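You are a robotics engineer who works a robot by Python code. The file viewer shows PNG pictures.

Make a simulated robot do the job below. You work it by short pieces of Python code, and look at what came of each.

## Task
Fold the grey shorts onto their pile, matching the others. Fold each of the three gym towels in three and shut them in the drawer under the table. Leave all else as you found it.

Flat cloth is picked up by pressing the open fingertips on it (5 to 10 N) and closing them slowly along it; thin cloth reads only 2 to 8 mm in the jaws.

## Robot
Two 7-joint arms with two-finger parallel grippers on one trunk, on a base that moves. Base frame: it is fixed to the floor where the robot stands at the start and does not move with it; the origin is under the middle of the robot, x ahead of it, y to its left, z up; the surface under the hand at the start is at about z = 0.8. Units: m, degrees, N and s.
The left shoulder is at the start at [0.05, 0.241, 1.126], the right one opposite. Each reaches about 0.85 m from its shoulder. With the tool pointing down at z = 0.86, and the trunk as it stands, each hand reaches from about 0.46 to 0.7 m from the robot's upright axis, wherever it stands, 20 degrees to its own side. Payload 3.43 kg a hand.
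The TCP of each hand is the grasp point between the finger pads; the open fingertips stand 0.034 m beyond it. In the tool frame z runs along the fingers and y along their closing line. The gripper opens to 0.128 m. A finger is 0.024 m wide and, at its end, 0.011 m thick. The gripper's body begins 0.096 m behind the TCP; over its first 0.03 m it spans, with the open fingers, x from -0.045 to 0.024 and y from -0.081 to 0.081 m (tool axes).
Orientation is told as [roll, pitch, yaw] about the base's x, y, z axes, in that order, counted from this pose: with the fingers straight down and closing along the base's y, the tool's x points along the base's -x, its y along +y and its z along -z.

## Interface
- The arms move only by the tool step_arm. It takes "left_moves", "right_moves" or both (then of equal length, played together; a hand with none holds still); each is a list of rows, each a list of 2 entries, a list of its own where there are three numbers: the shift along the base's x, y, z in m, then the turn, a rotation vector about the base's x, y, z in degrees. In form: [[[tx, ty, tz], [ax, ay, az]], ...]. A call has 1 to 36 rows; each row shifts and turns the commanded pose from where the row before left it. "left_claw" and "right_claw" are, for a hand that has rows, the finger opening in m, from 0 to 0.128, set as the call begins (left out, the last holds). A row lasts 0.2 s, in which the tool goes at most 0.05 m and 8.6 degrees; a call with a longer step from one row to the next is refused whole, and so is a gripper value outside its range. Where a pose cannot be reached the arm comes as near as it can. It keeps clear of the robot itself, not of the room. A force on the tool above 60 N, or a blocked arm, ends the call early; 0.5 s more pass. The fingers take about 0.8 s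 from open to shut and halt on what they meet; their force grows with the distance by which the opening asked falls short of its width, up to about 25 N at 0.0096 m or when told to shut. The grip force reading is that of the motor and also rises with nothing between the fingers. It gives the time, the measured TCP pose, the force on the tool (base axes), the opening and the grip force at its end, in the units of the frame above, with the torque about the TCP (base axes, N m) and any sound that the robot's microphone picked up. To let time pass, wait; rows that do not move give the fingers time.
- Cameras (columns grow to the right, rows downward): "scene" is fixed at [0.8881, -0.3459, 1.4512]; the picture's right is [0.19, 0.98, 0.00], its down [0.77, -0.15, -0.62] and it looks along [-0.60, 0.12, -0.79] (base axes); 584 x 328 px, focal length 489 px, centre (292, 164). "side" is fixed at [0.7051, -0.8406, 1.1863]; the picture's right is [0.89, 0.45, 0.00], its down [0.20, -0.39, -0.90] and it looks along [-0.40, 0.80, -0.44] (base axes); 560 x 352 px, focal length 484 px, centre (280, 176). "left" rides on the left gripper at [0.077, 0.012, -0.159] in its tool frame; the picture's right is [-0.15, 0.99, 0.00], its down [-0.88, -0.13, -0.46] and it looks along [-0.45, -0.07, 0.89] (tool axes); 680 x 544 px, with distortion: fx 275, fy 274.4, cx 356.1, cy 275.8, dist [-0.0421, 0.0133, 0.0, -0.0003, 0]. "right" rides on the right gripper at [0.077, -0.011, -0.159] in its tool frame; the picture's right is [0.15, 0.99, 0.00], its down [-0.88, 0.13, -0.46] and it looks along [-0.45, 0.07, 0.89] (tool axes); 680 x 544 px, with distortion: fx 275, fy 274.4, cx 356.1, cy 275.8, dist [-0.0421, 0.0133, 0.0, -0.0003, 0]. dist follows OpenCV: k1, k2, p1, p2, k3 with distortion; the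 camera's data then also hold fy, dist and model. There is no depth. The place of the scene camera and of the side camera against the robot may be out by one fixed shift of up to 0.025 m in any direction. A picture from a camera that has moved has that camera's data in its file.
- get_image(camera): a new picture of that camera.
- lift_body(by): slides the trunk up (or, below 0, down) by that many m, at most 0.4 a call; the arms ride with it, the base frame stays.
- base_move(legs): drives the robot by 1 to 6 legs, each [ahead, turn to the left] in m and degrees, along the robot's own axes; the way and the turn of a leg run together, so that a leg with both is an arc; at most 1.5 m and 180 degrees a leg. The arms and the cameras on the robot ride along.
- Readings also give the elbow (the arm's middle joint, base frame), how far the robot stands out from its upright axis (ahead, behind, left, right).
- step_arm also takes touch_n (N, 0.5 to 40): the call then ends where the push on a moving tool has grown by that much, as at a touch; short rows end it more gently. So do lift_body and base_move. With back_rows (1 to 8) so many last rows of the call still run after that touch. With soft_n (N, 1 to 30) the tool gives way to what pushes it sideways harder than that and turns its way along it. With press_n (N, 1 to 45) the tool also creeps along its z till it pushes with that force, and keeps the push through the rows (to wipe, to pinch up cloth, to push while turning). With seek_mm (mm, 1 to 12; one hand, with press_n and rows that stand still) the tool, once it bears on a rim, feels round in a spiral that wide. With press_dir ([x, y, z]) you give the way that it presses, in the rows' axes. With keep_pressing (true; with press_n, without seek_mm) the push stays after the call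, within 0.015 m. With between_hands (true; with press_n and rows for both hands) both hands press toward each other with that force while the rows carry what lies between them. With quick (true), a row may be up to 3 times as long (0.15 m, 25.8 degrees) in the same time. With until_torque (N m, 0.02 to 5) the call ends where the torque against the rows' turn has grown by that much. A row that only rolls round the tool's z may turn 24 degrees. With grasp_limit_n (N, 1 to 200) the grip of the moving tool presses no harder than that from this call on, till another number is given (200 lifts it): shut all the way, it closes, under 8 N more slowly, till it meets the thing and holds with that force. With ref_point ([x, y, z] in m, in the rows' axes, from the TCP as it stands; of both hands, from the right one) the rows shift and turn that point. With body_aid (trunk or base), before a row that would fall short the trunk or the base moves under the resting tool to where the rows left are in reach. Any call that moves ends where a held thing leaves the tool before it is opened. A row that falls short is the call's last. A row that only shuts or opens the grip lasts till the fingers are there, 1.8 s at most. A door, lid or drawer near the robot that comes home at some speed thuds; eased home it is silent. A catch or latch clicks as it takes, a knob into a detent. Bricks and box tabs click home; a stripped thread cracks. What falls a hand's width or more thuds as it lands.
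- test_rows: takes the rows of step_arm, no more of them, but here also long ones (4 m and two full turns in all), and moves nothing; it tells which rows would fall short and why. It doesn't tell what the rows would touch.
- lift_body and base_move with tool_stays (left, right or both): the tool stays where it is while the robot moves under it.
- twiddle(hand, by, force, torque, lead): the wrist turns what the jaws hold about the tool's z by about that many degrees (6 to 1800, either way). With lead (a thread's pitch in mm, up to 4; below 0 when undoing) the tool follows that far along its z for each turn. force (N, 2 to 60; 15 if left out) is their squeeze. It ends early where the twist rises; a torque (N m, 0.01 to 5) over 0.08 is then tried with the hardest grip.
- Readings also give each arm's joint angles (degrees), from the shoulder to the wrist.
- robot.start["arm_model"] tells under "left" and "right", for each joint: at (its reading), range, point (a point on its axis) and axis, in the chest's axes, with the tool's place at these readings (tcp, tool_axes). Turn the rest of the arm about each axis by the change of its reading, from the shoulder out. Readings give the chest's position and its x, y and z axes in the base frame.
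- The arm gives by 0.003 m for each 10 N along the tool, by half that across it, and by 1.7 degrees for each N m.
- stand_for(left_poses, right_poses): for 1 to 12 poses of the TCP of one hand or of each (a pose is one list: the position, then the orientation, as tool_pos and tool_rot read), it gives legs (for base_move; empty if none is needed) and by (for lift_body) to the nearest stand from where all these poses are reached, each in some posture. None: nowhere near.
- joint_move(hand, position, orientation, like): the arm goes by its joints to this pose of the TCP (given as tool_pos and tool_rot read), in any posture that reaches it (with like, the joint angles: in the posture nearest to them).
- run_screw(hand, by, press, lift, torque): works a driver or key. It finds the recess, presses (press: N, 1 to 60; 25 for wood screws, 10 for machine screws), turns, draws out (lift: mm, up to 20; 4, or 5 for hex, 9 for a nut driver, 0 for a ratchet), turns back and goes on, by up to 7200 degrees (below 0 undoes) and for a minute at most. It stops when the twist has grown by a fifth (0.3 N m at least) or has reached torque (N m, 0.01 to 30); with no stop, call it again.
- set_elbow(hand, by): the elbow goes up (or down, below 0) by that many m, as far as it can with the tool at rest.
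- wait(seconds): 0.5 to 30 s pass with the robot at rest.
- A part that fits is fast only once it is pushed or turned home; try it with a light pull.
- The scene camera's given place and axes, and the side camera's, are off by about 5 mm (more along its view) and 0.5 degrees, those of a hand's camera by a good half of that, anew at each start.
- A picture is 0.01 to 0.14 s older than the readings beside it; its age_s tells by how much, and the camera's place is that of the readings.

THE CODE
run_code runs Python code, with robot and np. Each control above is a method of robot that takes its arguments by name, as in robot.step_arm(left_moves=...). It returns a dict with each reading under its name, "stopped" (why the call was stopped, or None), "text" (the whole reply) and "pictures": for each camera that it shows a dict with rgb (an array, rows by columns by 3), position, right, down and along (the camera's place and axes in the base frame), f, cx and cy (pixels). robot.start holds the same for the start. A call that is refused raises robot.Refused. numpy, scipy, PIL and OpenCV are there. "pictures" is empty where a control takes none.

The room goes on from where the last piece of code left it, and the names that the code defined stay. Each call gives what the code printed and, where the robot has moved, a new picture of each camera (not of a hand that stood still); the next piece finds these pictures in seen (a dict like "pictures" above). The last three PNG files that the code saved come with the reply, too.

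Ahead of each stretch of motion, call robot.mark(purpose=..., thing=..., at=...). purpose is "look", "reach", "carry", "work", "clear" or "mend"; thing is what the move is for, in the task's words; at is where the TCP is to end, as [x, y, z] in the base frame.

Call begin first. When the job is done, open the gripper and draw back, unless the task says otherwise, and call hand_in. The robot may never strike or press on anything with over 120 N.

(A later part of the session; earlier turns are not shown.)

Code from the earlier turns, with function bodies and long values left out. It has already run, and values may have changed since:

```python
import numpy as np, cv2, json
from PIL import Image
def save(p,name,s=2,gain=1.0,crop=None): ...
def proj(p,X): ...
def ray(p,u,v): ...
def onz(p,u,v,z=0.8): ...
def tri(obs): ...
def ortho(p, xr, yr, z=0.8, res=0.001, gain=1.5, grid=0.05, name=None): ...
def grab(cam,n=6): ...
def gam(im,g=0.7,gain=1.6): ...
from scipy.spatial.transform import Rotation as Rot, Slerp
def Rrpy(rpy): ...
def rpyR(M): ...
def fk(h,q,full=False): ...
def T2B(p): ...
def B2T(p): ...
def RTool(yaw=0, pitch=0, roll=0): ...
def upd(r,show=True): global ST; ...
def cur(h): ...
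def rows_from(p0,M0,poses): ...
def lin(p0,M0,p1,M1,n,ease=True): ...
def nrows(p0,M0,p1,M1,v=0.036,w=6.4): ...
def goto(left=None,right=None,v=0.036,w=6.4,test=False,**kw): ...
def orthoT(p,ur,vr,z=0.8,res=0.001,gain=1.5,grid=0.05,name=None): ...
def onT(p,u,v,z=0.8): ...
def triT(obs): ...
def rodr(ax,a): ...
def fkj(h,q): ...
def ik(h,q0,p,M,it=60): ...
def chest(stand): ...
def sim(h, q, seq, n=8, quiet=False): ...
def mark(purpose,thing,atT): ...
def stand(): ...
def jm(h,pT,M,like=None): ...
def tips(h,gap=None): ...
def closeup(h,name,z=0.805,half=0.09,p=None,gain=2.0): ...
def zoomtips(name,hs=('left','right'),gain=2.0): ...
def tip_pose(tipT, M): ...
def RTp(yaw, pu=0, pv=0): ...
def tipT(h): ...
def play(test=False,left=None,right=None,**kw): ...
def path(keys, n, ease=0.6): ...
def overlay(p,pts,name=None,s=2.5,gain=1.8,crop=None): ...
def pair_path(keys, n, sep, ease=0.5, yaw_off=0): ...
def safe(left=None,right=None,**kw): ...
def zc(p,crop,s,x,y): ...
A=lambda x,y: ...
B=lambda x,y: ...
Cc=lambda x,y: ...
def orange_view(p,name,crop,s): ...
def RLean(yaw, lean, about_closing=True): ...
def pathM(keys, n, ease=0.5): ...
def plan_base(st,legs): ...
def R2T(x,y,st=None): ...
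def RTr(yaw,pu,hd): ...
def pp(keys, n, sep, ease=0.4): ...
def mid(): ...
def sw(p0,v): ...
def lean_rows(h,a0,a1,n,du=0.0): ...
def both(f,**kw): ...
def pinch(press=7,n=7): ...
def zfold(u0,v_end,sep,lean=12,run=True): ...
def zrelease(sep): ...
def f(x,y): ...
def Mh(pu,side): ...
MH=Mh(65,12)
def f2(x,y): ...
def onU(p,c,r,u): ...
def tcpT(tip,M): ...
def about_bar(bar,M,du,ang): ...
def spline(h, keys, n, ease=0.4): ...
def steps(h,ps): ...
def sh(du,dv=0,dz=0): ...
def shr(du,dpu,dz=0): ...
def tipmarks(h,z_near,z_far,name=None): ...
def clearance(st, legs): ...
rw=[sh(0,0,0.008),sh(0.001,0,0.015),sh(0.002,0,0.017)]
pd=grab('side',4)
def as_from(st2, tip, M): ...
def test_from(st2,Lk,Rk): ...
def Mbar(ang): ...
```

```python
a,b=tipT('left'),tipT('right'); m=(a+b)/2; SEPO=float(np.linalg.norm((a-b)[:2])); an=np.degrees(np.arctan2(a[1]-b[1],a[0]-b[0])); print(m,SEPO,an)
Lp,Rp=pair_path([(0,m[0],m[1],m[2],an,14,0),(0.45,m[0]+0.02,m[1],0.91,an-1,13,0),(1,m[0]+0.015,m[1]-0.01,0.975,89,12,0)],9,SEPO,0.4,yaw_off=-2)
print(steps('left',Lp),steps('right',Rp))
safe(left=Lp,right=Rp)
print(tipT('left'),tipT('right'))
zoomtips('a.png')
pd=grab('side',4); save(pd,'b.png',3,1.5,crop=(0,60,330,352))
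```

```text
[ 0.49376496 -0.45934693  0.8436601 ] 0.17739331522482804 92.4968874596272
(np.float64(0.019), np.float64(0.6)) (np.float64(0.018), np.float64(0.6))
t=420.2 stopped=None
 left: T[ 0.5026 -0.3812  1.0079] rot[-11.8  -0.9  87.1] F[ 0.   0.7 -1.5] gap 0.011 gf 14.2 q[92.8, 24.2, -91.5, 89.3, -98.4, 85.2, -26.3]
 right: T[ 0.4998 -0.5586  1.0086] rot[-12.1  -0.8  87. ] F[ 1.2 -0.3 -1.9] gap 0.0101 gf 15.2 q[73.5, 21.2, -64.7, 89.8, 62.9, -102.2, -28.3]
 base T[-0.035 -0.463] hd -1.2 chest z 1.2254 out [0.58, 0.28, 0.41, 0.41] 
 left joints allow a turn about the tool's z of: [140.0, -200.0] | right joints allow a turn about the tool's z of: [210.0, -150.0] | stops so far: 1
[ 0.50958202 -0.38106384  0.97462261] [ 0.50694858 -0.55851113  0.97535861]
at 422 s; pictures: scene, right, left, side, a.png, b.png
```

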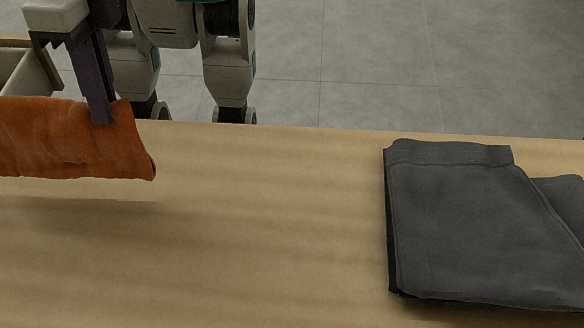

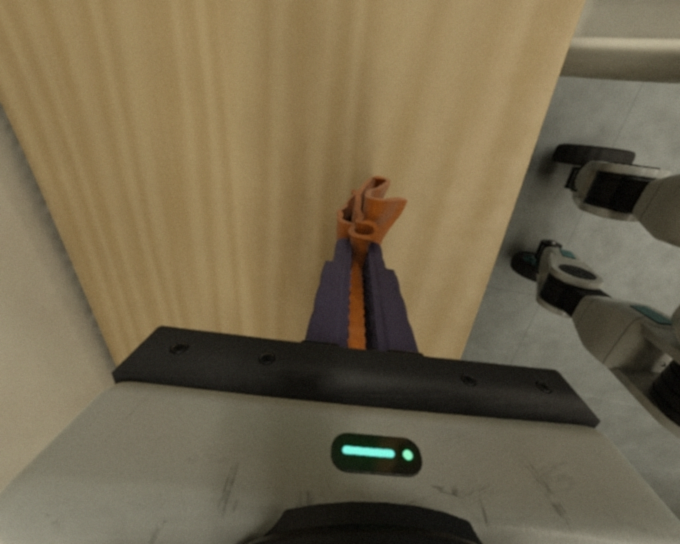

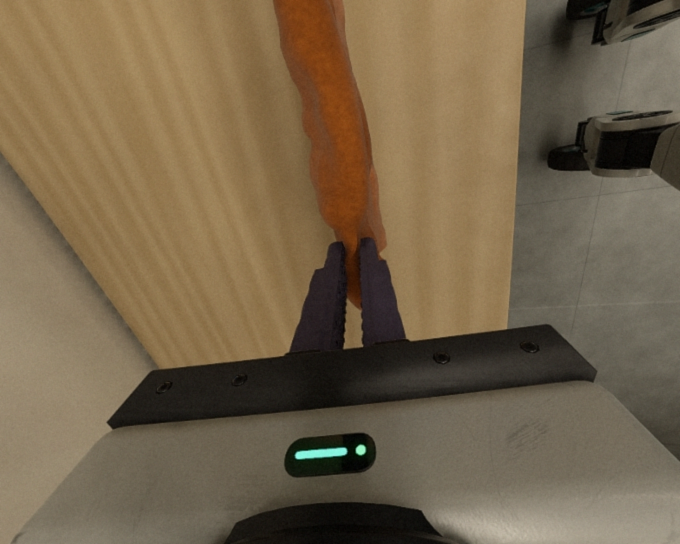

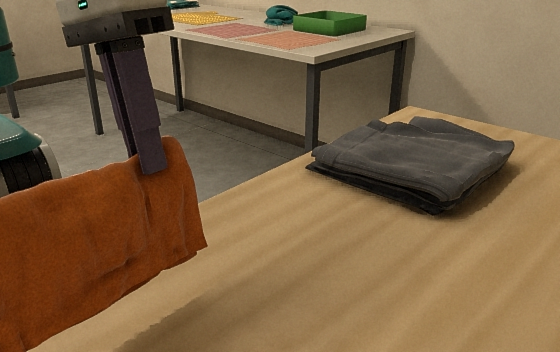

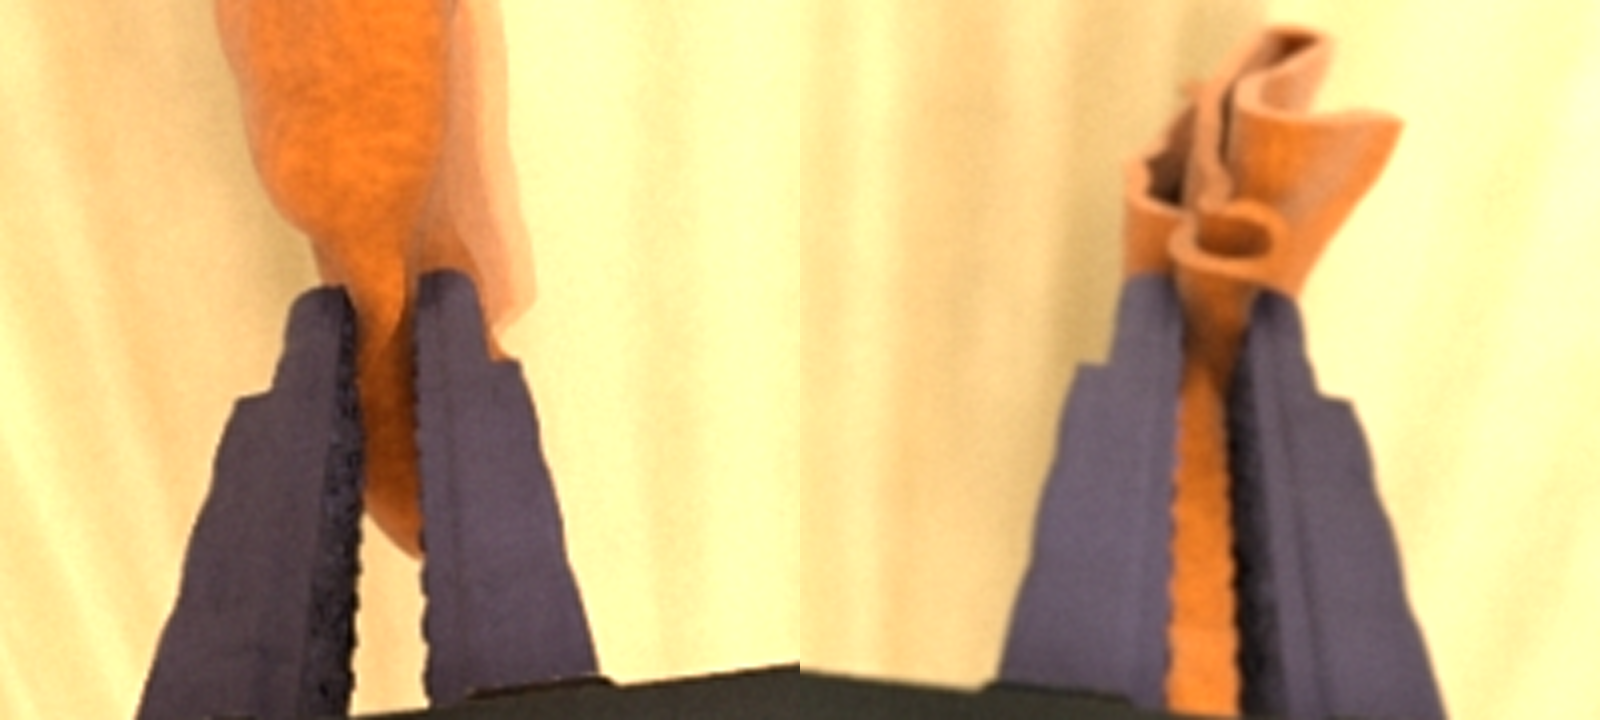

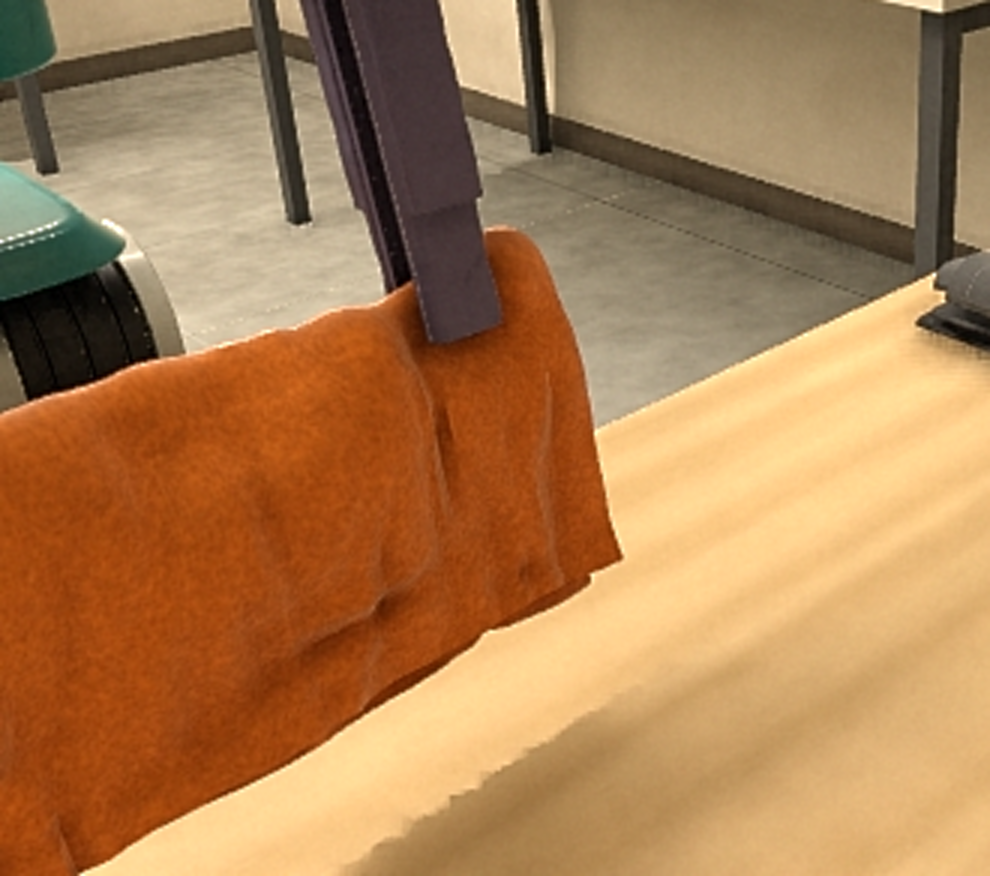

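```python
ps=grab('scene',2)
print('corner', onU(pd,207,246,0.512), onU(pd,197,254,0.505), onU(pd,100,308,0.508), onU(ps,154,180,0.508), onU(ps,60,178,0.508))
legs=[[-0.29,80],[-0.345,0],[0,-78.8]]
print(clearance(stand(),legs))
upd(robot.base_move(legs=legs))
print(stand(),tipT('left'),tipT('right'))
```

```text
corner [ 0.512  -0.3297  0.8597] [ 0.505  -0.3401  0.8505] [ 0.508  -0.4681  0.8535] [ 0.508  -0.3525  0.8304] [ 0.508  -0.5061  0.8229]
[([-0.244, -0.63, 78.76], np.float64(0.101)), ([-0.311, -0.968, 78.76], np.float64(0.154)), ([-0.311, -0.968, -0.04], np.float64(0.121))]
t=431.6 stopped=None
 left: T[ 0.2292 -0.8724  1.0077] rot[-11.9  -0.7  88.8] F[-0.3 -0.1 -1.2] gap 0.0086 gf 14.4 q[92.8, 24.4, -91.4, 89.4, -98.4, 85.0, -26.6]
 right: T[ 0.2329 -1.0495  1.008 ] rot[-11.9  -0.6  88.8] F[ 0.4 -0.6  0.3] gap 0.0082 gf 15.8 q[73.6, 20.8, -64.8, 89.3, 62.8, -102.4, -28.3]
 base T[-0.303 -0.97 ] hd 0.8 chest z 1.2254 out [0.58, 0.28, 0.41, 0.4] 
 stops so far: 1 | cut short: leg 1
(np.float64(-0.30311330902465167), np.float64(-0.9702409040501881), 0.7599999999999998, 1.2254) [ 0.23624109 -0.87213357  0.97443318] [ 0.23988409 -1.04930773  0.97473252]
at 432 s; pictures: scene, right, left, side
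```

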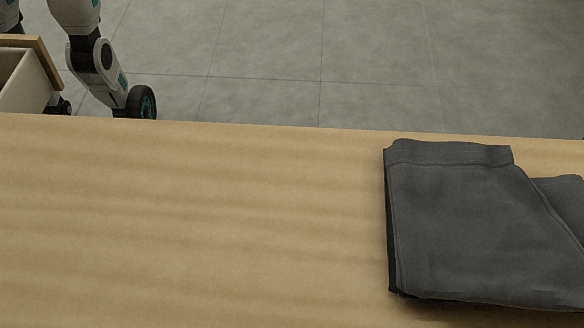

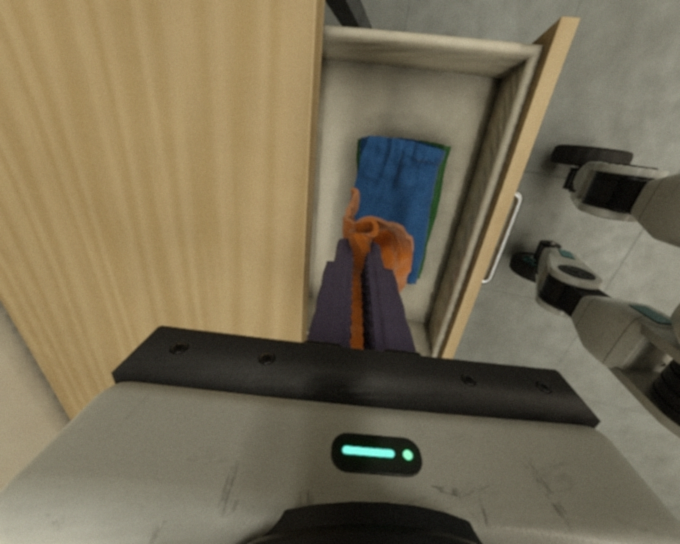

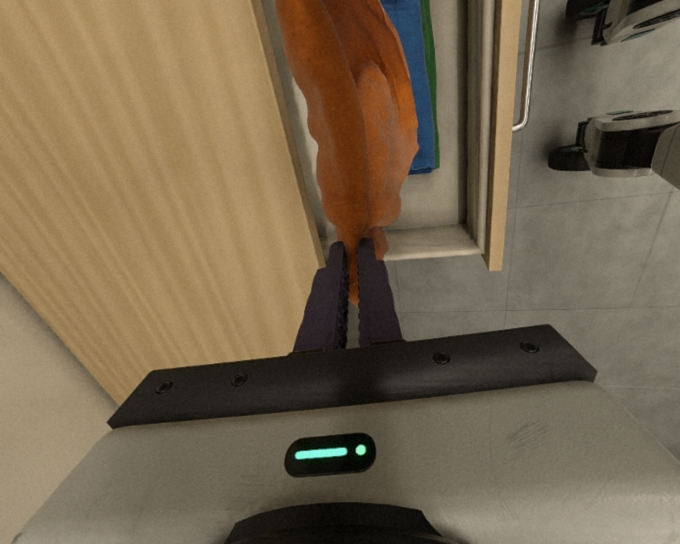

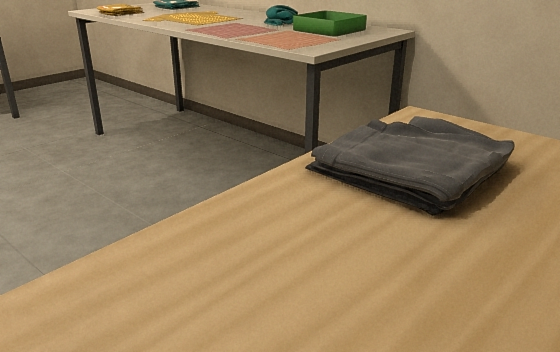

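```python
pl=grab('left',8); pr=grab('right',8)
save(pl,'a.png',4,1.8,crop=(240,0,480,300))
save(pr,'b.png',6,1.8,crop=(290,150,460,320))
```

```text
at 434 s; pictures: a.png, b.png
```

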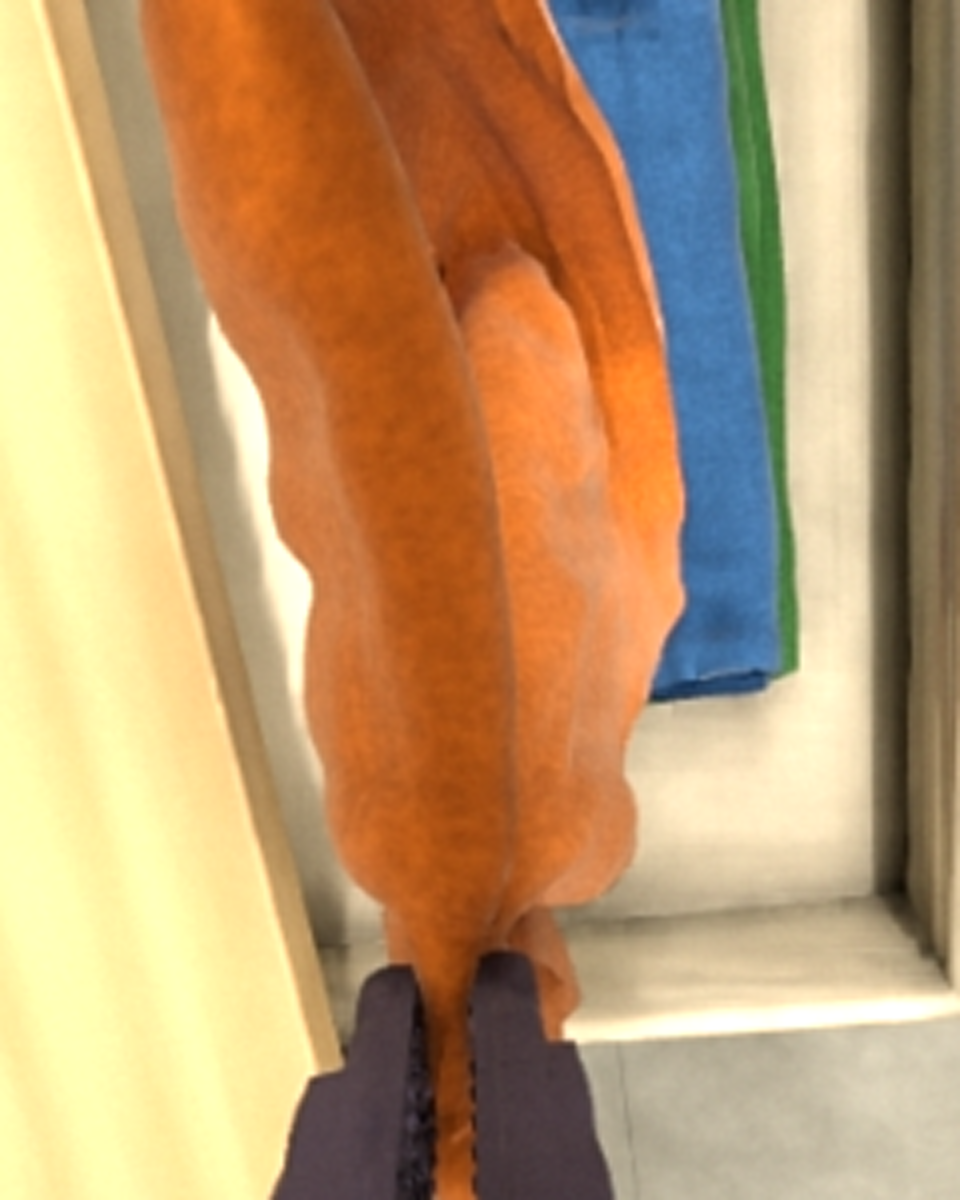

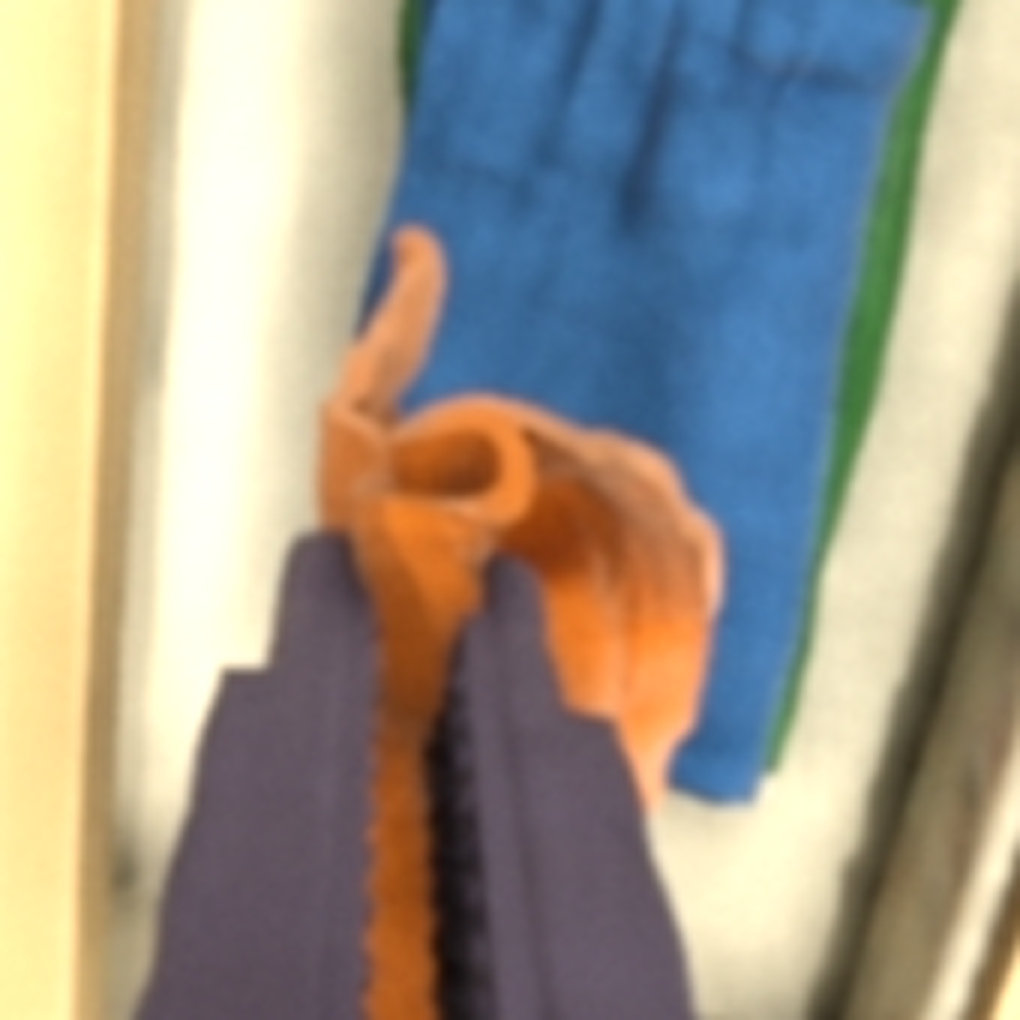

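```python
def guide(p,lines,crop,s,gain=1.8):
    im=np.clip(p['rgb'][crop[1]:crop[3],crop[0]:crop[2]]*gain,0,255).astype(np.uint8)
    im=cv2.resize(im,None,fx=s,fy=s,interpolation=cv2.INTER_CUBIC)
    for pts,col,lab in lines:
        uv=(proj(p,np.array([T2B(x) for x in pts]))-np.array(crop[:2])+0.5)*s-0.5
        for i,q in enumerate(uv):
            cv2.circle(im,(int(q[0]),int(q[1])),3,col,-1)
            if lab: cv2.putText(im,f'{pts[i][lab-1]:.2f}',(int(q[0])+5,int(q[1])),0,0.45,col,1)
        for i in range(len(uv)-1): cv2.line(im,tuple(int(x) for x in uv[i]),tuple(int(x) for x in uv[i+1]),col,1)
    return im
vs=np.arange(-0.80,-1.13,-0.04)
L=[([[0.238,v,0.67] for v in vs],(255,255,0),2),([[0.238,v,0.83] for v in vs],(0,255,255),2),([[0.19,v,0.67] for v in vs],(255,0,255),0)]
Image.fromarray(guide(pl,L,(240,0,500,300),4)).save('a.png')
Image.fromarray(guide(pr,L,(290,120,480,330),5)).save('b.png')
print(B2T(pl['position']),B2T(pr['position']))
for c in [(417,150),(418,125),(412,80),(397,30),(378,0),(398,200),(385,225),(384,250)]: print('L',c,onT(pl,*c,0.67),onT(pl,*c,0.75),onT(pl,*c,0.83))
for c in [(410,245),(407,237),(400,228),(385,221),(370,216),(405,272),(399,284),(359,188)]: print('R',c,onT(pr,*c,0.67),onT(pr,*c,0.75),onT(pr,*c,0.83))
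```

```text
[ 0.18466339 -0.95093253  1.1592    ] [ 0.20977156 -1.12787453  1.1652    ]
L (417, 150) [ 0.1924 -0.912   0.67  ] [ 0.1911 -0.9184  0.75  ] [ 0.1898 -0.9247  0.83  ]
L (418, 125) [ 0.1882 -0.9476  0.67  ] [ 0.1876 -0.9482  0.75  ] [ 0.1871 -0.9487  0.83  ]
L (412, 80) [ 0.1924 -1.0078  0.67  ] [ 0.1912 -0.9985  0.75  ] [ 0.1899 -0.9892  0.83  ]
L (397, 30) [ 0.2077 -1.0696  0.67  ] [ 0.2039 -1.0502  0.75  ] [ 0.2002 -1.0308  0.83  ]
L (378, 0) [ 0.2292 -1.1064  0.67  ] [ 0.2219 -1.081   0.75  ] [ 0.2146 -1.0556  0.83  ]
L (398, 200) [ 0.2306 -0.8356  0.67  ] [ 0.2231 -0.8545  0.75  ] [ 0.2156 -0.8733  0.83  ]
L (385, 225) [ 0.259  -0.7924  0.67  ] [ 0.2469 -0.8183  0.75  ] [ 0.2347 -0.8443  0.83  ]
L (384, 250) [ 0.2671 -0.7424  0.67  ] [ 0.2536 -0.7765  0.75  ] [ 0.2401 -0.8106  0.83  ]
R (410, 245) [ 0.1895 -0.9578  0.67  ] [ 0.1928 -0.9853  0.75  ] [ 0.1961 -1.0128  0.83  ]
R (407, 237) [ 0.1981 -0.9719  0.67  ] [ 0.2    -0.9971  0.75  ] [ 0.2019 -1.0223  0.83  ]
R (400, 228) [ 0.214  -0.9862  0.67  ] [ 0.2133 -1.0091  0.75  ] [ 0.2126 -1.032   0.83  ]
R (385, 221) [ 0.2432 -0.9941  0.67  ] [ 0.2378 -1.0157  0.75  ] [ 0.2324 -1.0373  0.83  ]
R (370, 216) [ 0.2719 -0.9983  0.67  ] [ 0.2618 -1.0192  0.75  ] [ 0.2518 -1.0401  0.83  ]
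R (405, 272) [ 0.1873 -0.9015  0.67  ] [ 0.1909 -0.9381  0.75  ] [ 0.1946 -0.9746  0.83  ]
R (399, 284) [ 0.1935 -0.8729  0.67  ] [ 0.1962 -0.9141  0.75  ] [ 0.1988 -0.9553  0.83  ]
R (359, 188) [ 0.2987 -1.0444  0.67  ] [ 0.2844 -1.0579  0.75  ] [ 0.27   -1.0714  0.83  ]
at 434 s; pictures: a.png, b.png
```

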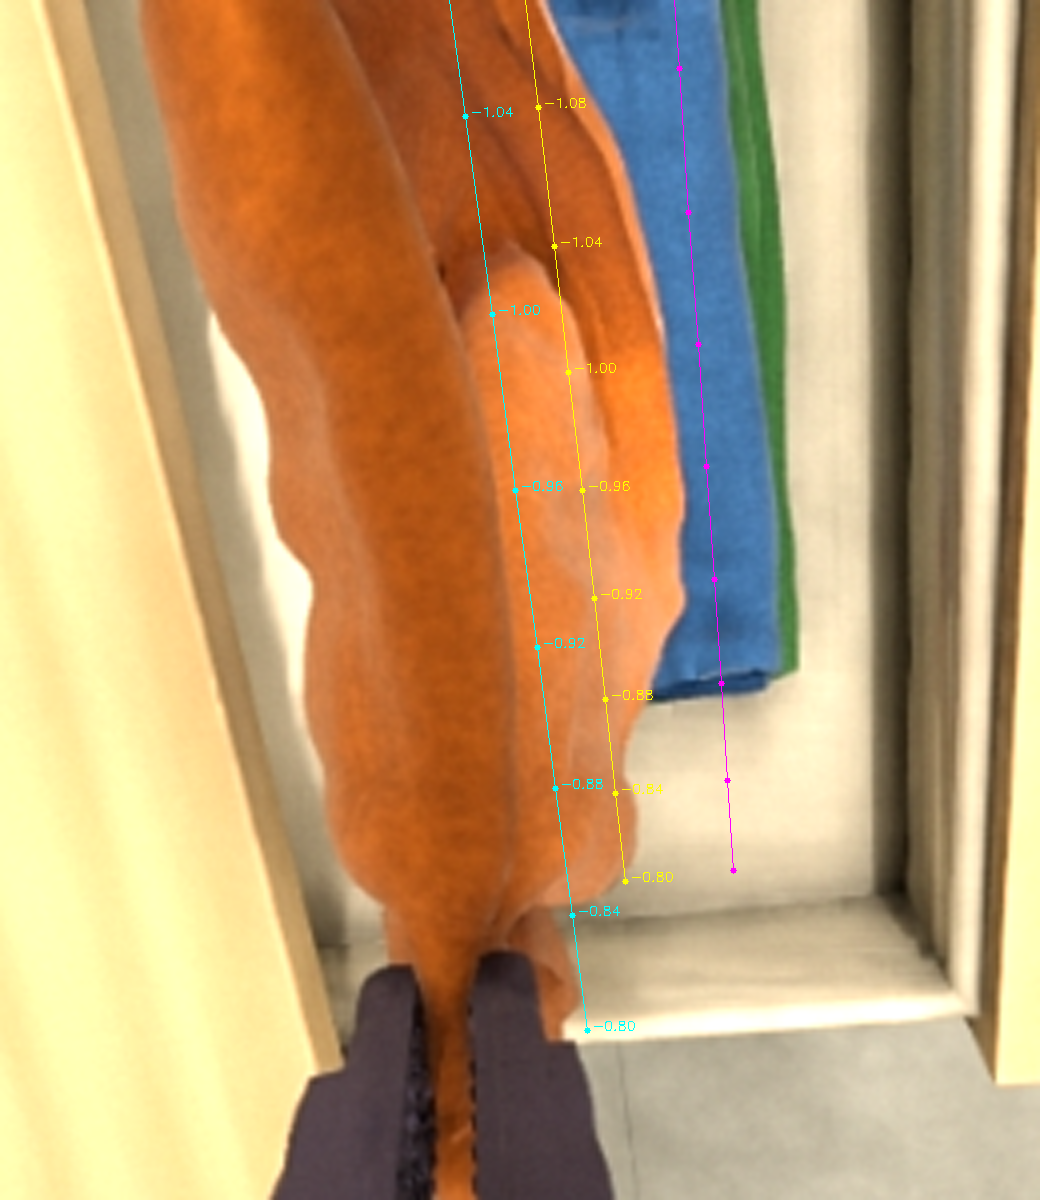

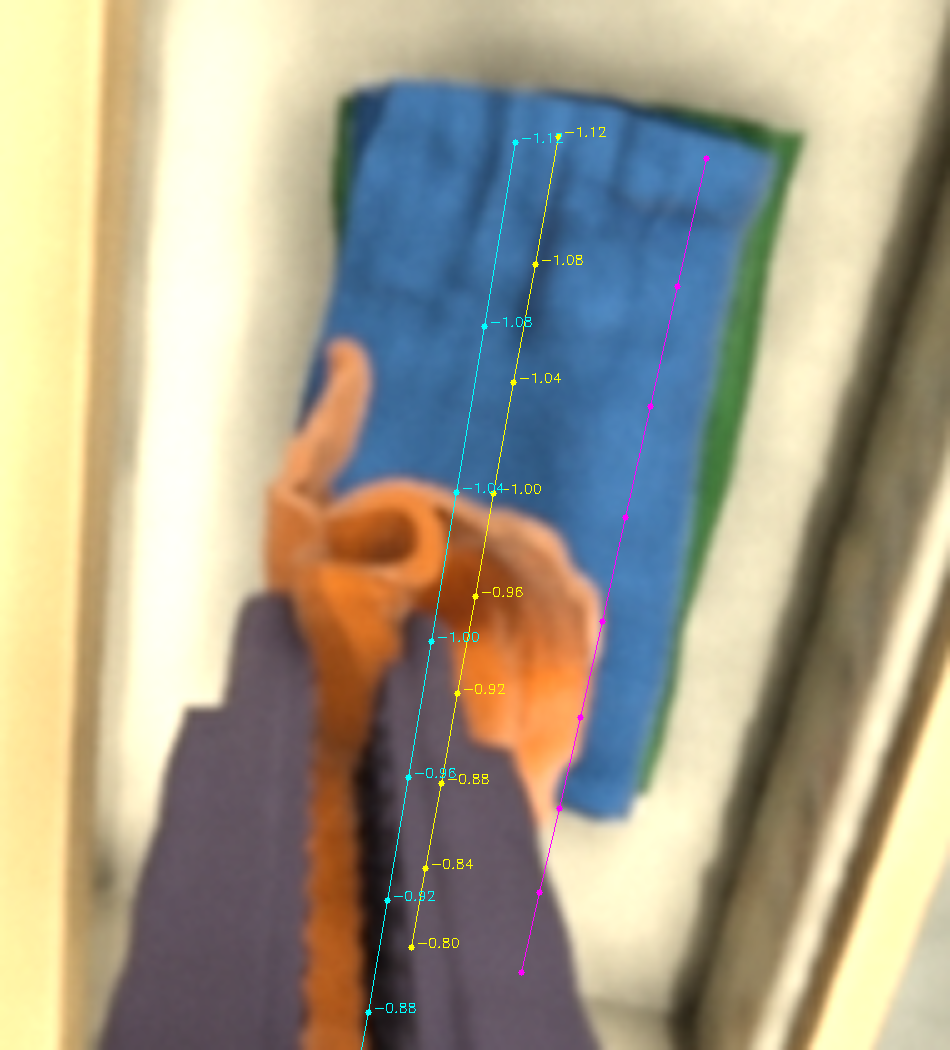

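```python
mark('mend','orange towel',tcpT([0.20,-1.089,1.045],RTp(88,10,0)))
a,b=tipT('left'),tipT('right'); m=(a+b)/2; an=np.degrees(np.arctan2(a[1]-b[1],a[0]-b[0])); print(m,an,np.linalg.norm(a-b))
Lp,Rp=pair_path([(0,m[0],m[1],m[2],an,12,0),(0.5,m[0]-0.008,m[1]-0.015,1.025,an-0.5,11,0),(1,0.215,-1.0,1.045,90,10,0)],7,SEPO+0.002,0.5,yaw_off=-2)
print(steps('left',Lp),steps('right',Rp))
safe(left=Lp,right=Rp)
import time
time.sleep(1.0)
pl=grab('left',6); pr=grab('right',6)
vs=np.arange(-0.84,-1.17,-0.04)
L=[([[0.215,v,0.73] for v in vs],(255,255,0),2),([[0.215,v,0.90] for v in vs],(0,255,255),2)]
Image.fromarray(guide(pl,L,(240,0,500,300),4)).save('a.png')
Image.fromarray(guide(pr,L,(290,120,480,330),5)).save('b.png')
```

```text
[ 0.23806259 -0.96072065  0.97458285] 91.17793216506837 0.17721186892134566
(np.float64(0.017), np.float64(0.6)) (np.float64(0.017), np.float64(0.6))
t=435.6 stopped=None
 left: T[ 0.2089 -0.9109  1.0788] rot[-9.9 -0.1 88.3] F[ 0.1  0.  -1.4] gap 0.0086 gf 14.0 q[98.9, 18.8, -86.9, 86.9, -91.0, 92.5, -24.5]
 right: T[ 0.2091 -1.0898  1.0789] rot[-10.   -0.2  88.1] F[1.  0.5 0.1] gap 0.0082 gf 15.5 q[88.8, 29.9, -73.3, 94.7, 80.9, -101.9, -24.8]
 base T[-0.303 -0.97 ] hd 0.8 chest z 1.2275 out [0.56, 0.28, 0.38, 0.45] 
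 left joints allow a turn about the tool's z of: [140.0, -190.0] | right joints allow a turn about the tool's z of: [200.0, -140.0] | stops so far: 1
at 437 s; pictures: scene, right, left, side, a.png, b.png
```

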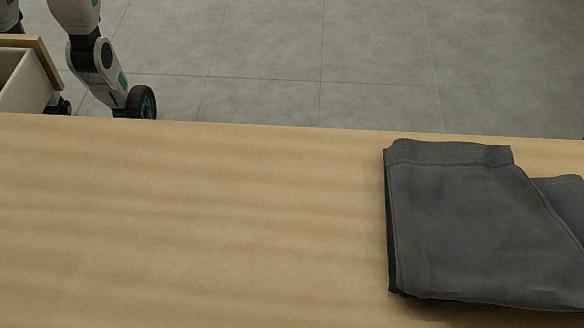

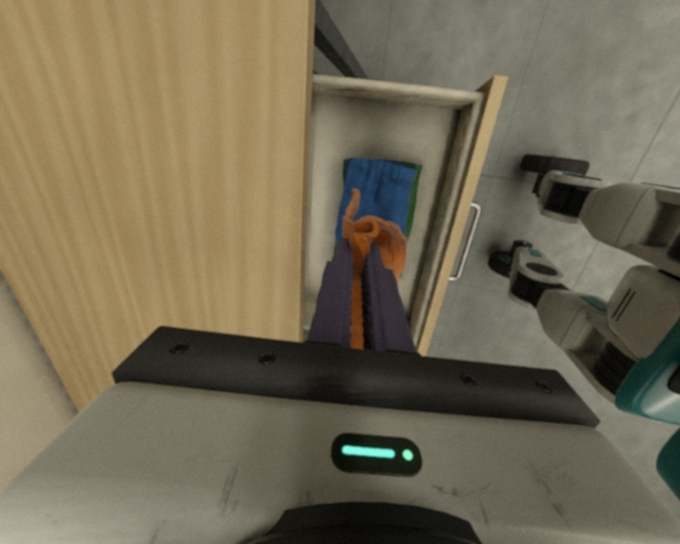

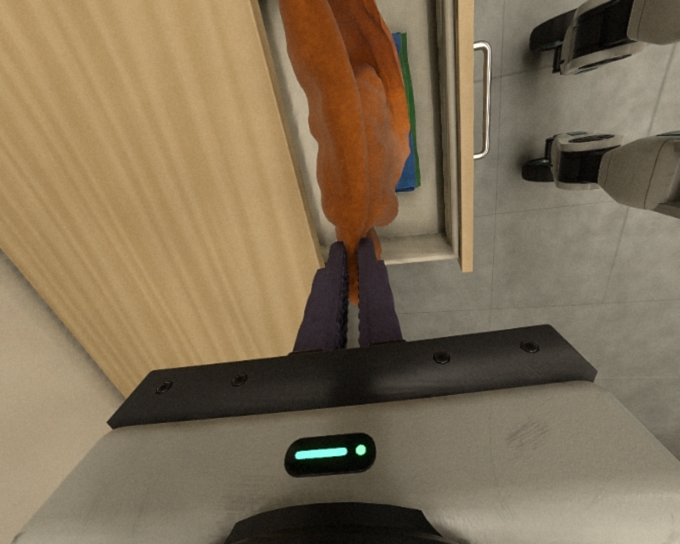

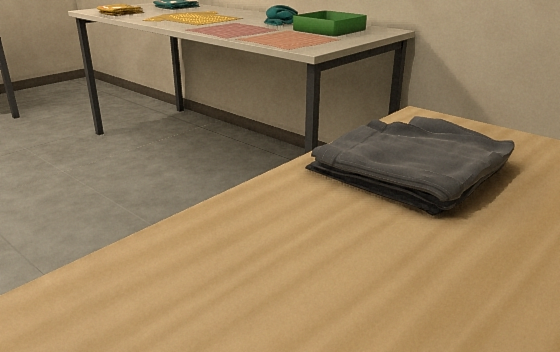

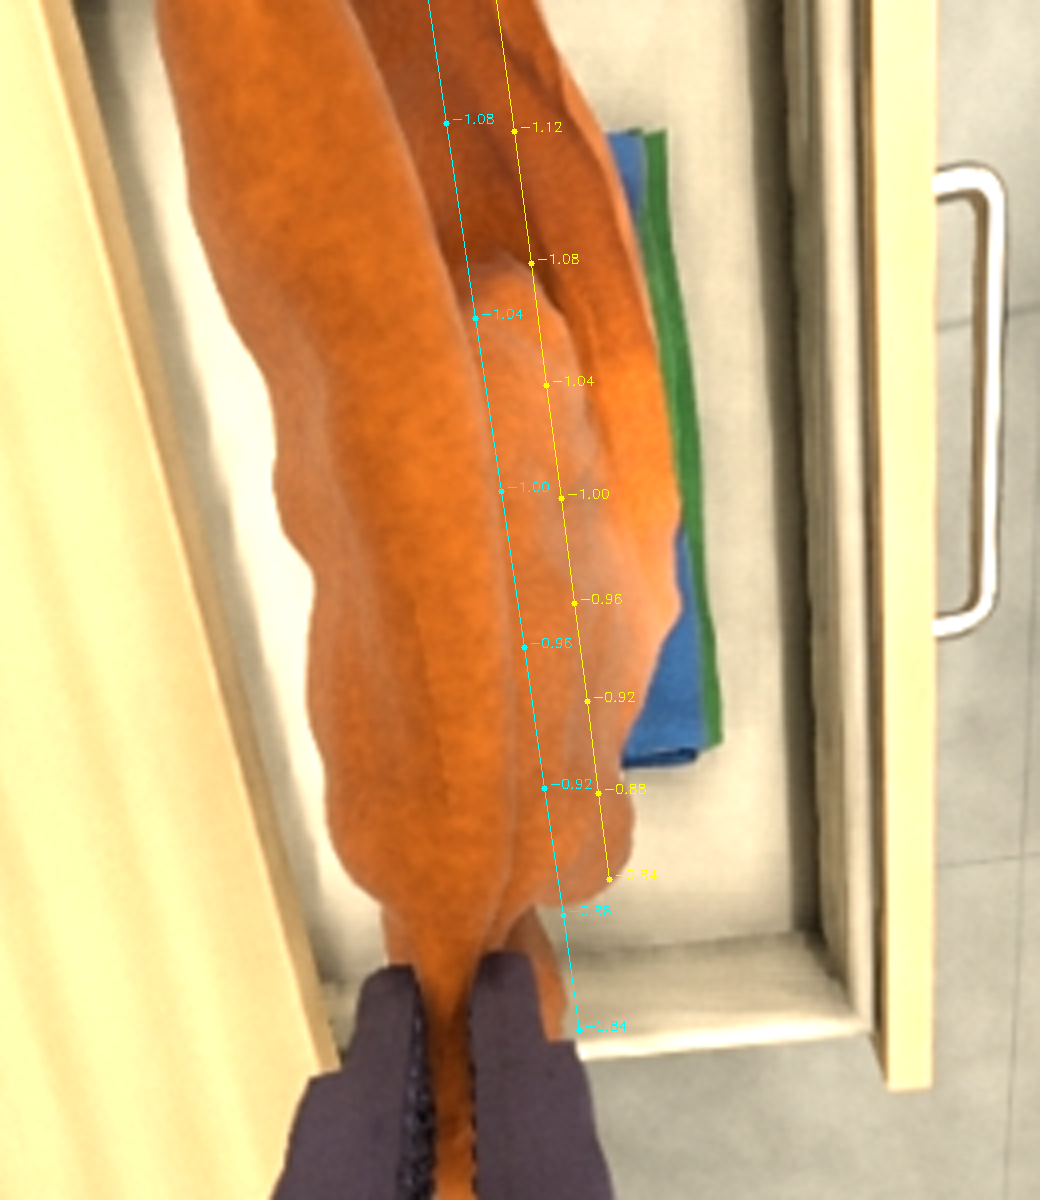

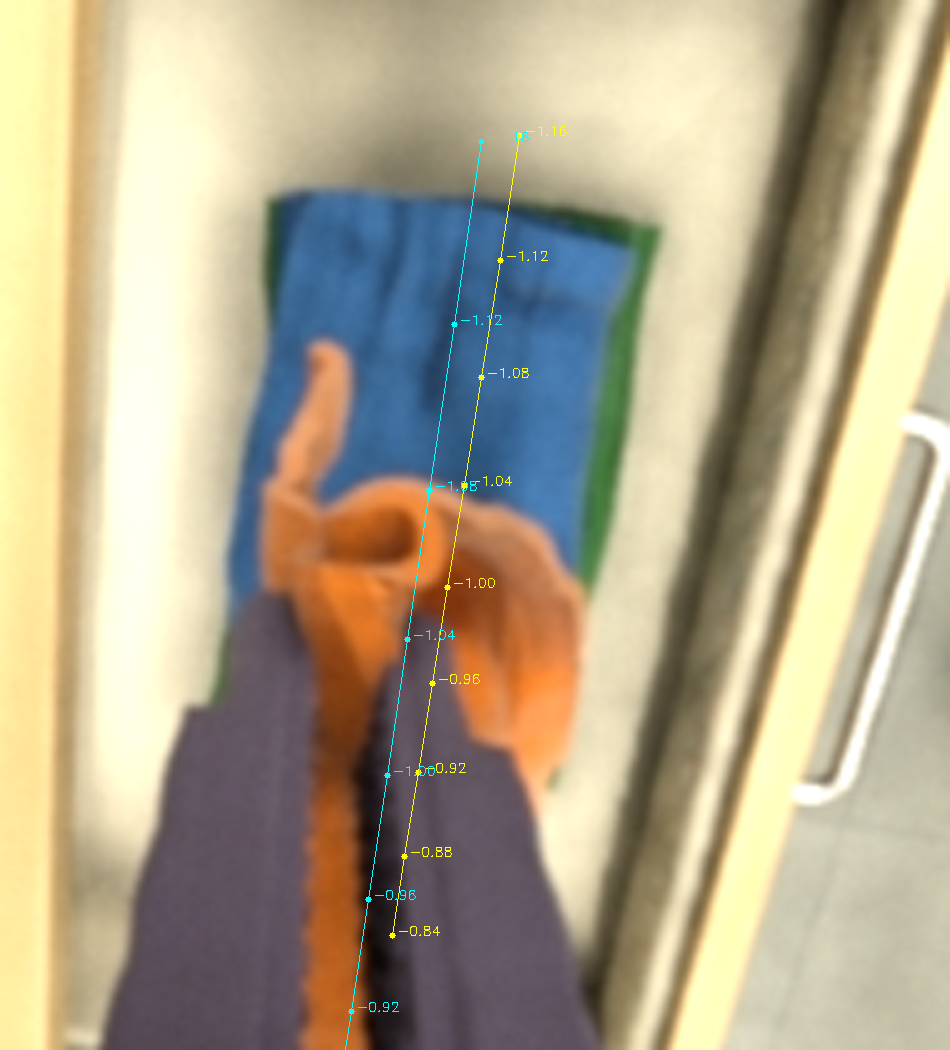

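```python
pl=grab('left',16); pr=grab('right',16)
def enh(p,crop,s,name,lo=20,hi=170):
    im=p['rgb'][crop[1]:crop[3],crop[0]:crop[2]].astype(np.float32)
    im=im+1.2*(im-cv2.GaussianBlur(im,(0,0),1.6))
    g=im[...,0]
    g=np.clip((g-lo)/(hi-lo),0,1)*255
    g=cv2.resize(g,None,fx=s,fy=s,interpolation=cv2.INTER_CUBIC)
    c=cv2.resize(np.clip(im*1.5,0,255),None,fx=s,fy=s,interpolation=cv2.INTER_CUBIC)
    Image.fromarray(np.clip(np.hstack([c,np.dstack([g]*3)]),0,255).astype(np.uint8)).save(name)
enh(pl,(310,130,430,290),7,'a.png',40,170)
enh(pr,(330,175,420,300),9,'b.png',40,190)
enh(pl,(310,0,430,160),7,'c.png',40,170)
```

```text
at 437 s; pictures: a.png, b.png, c.png
```

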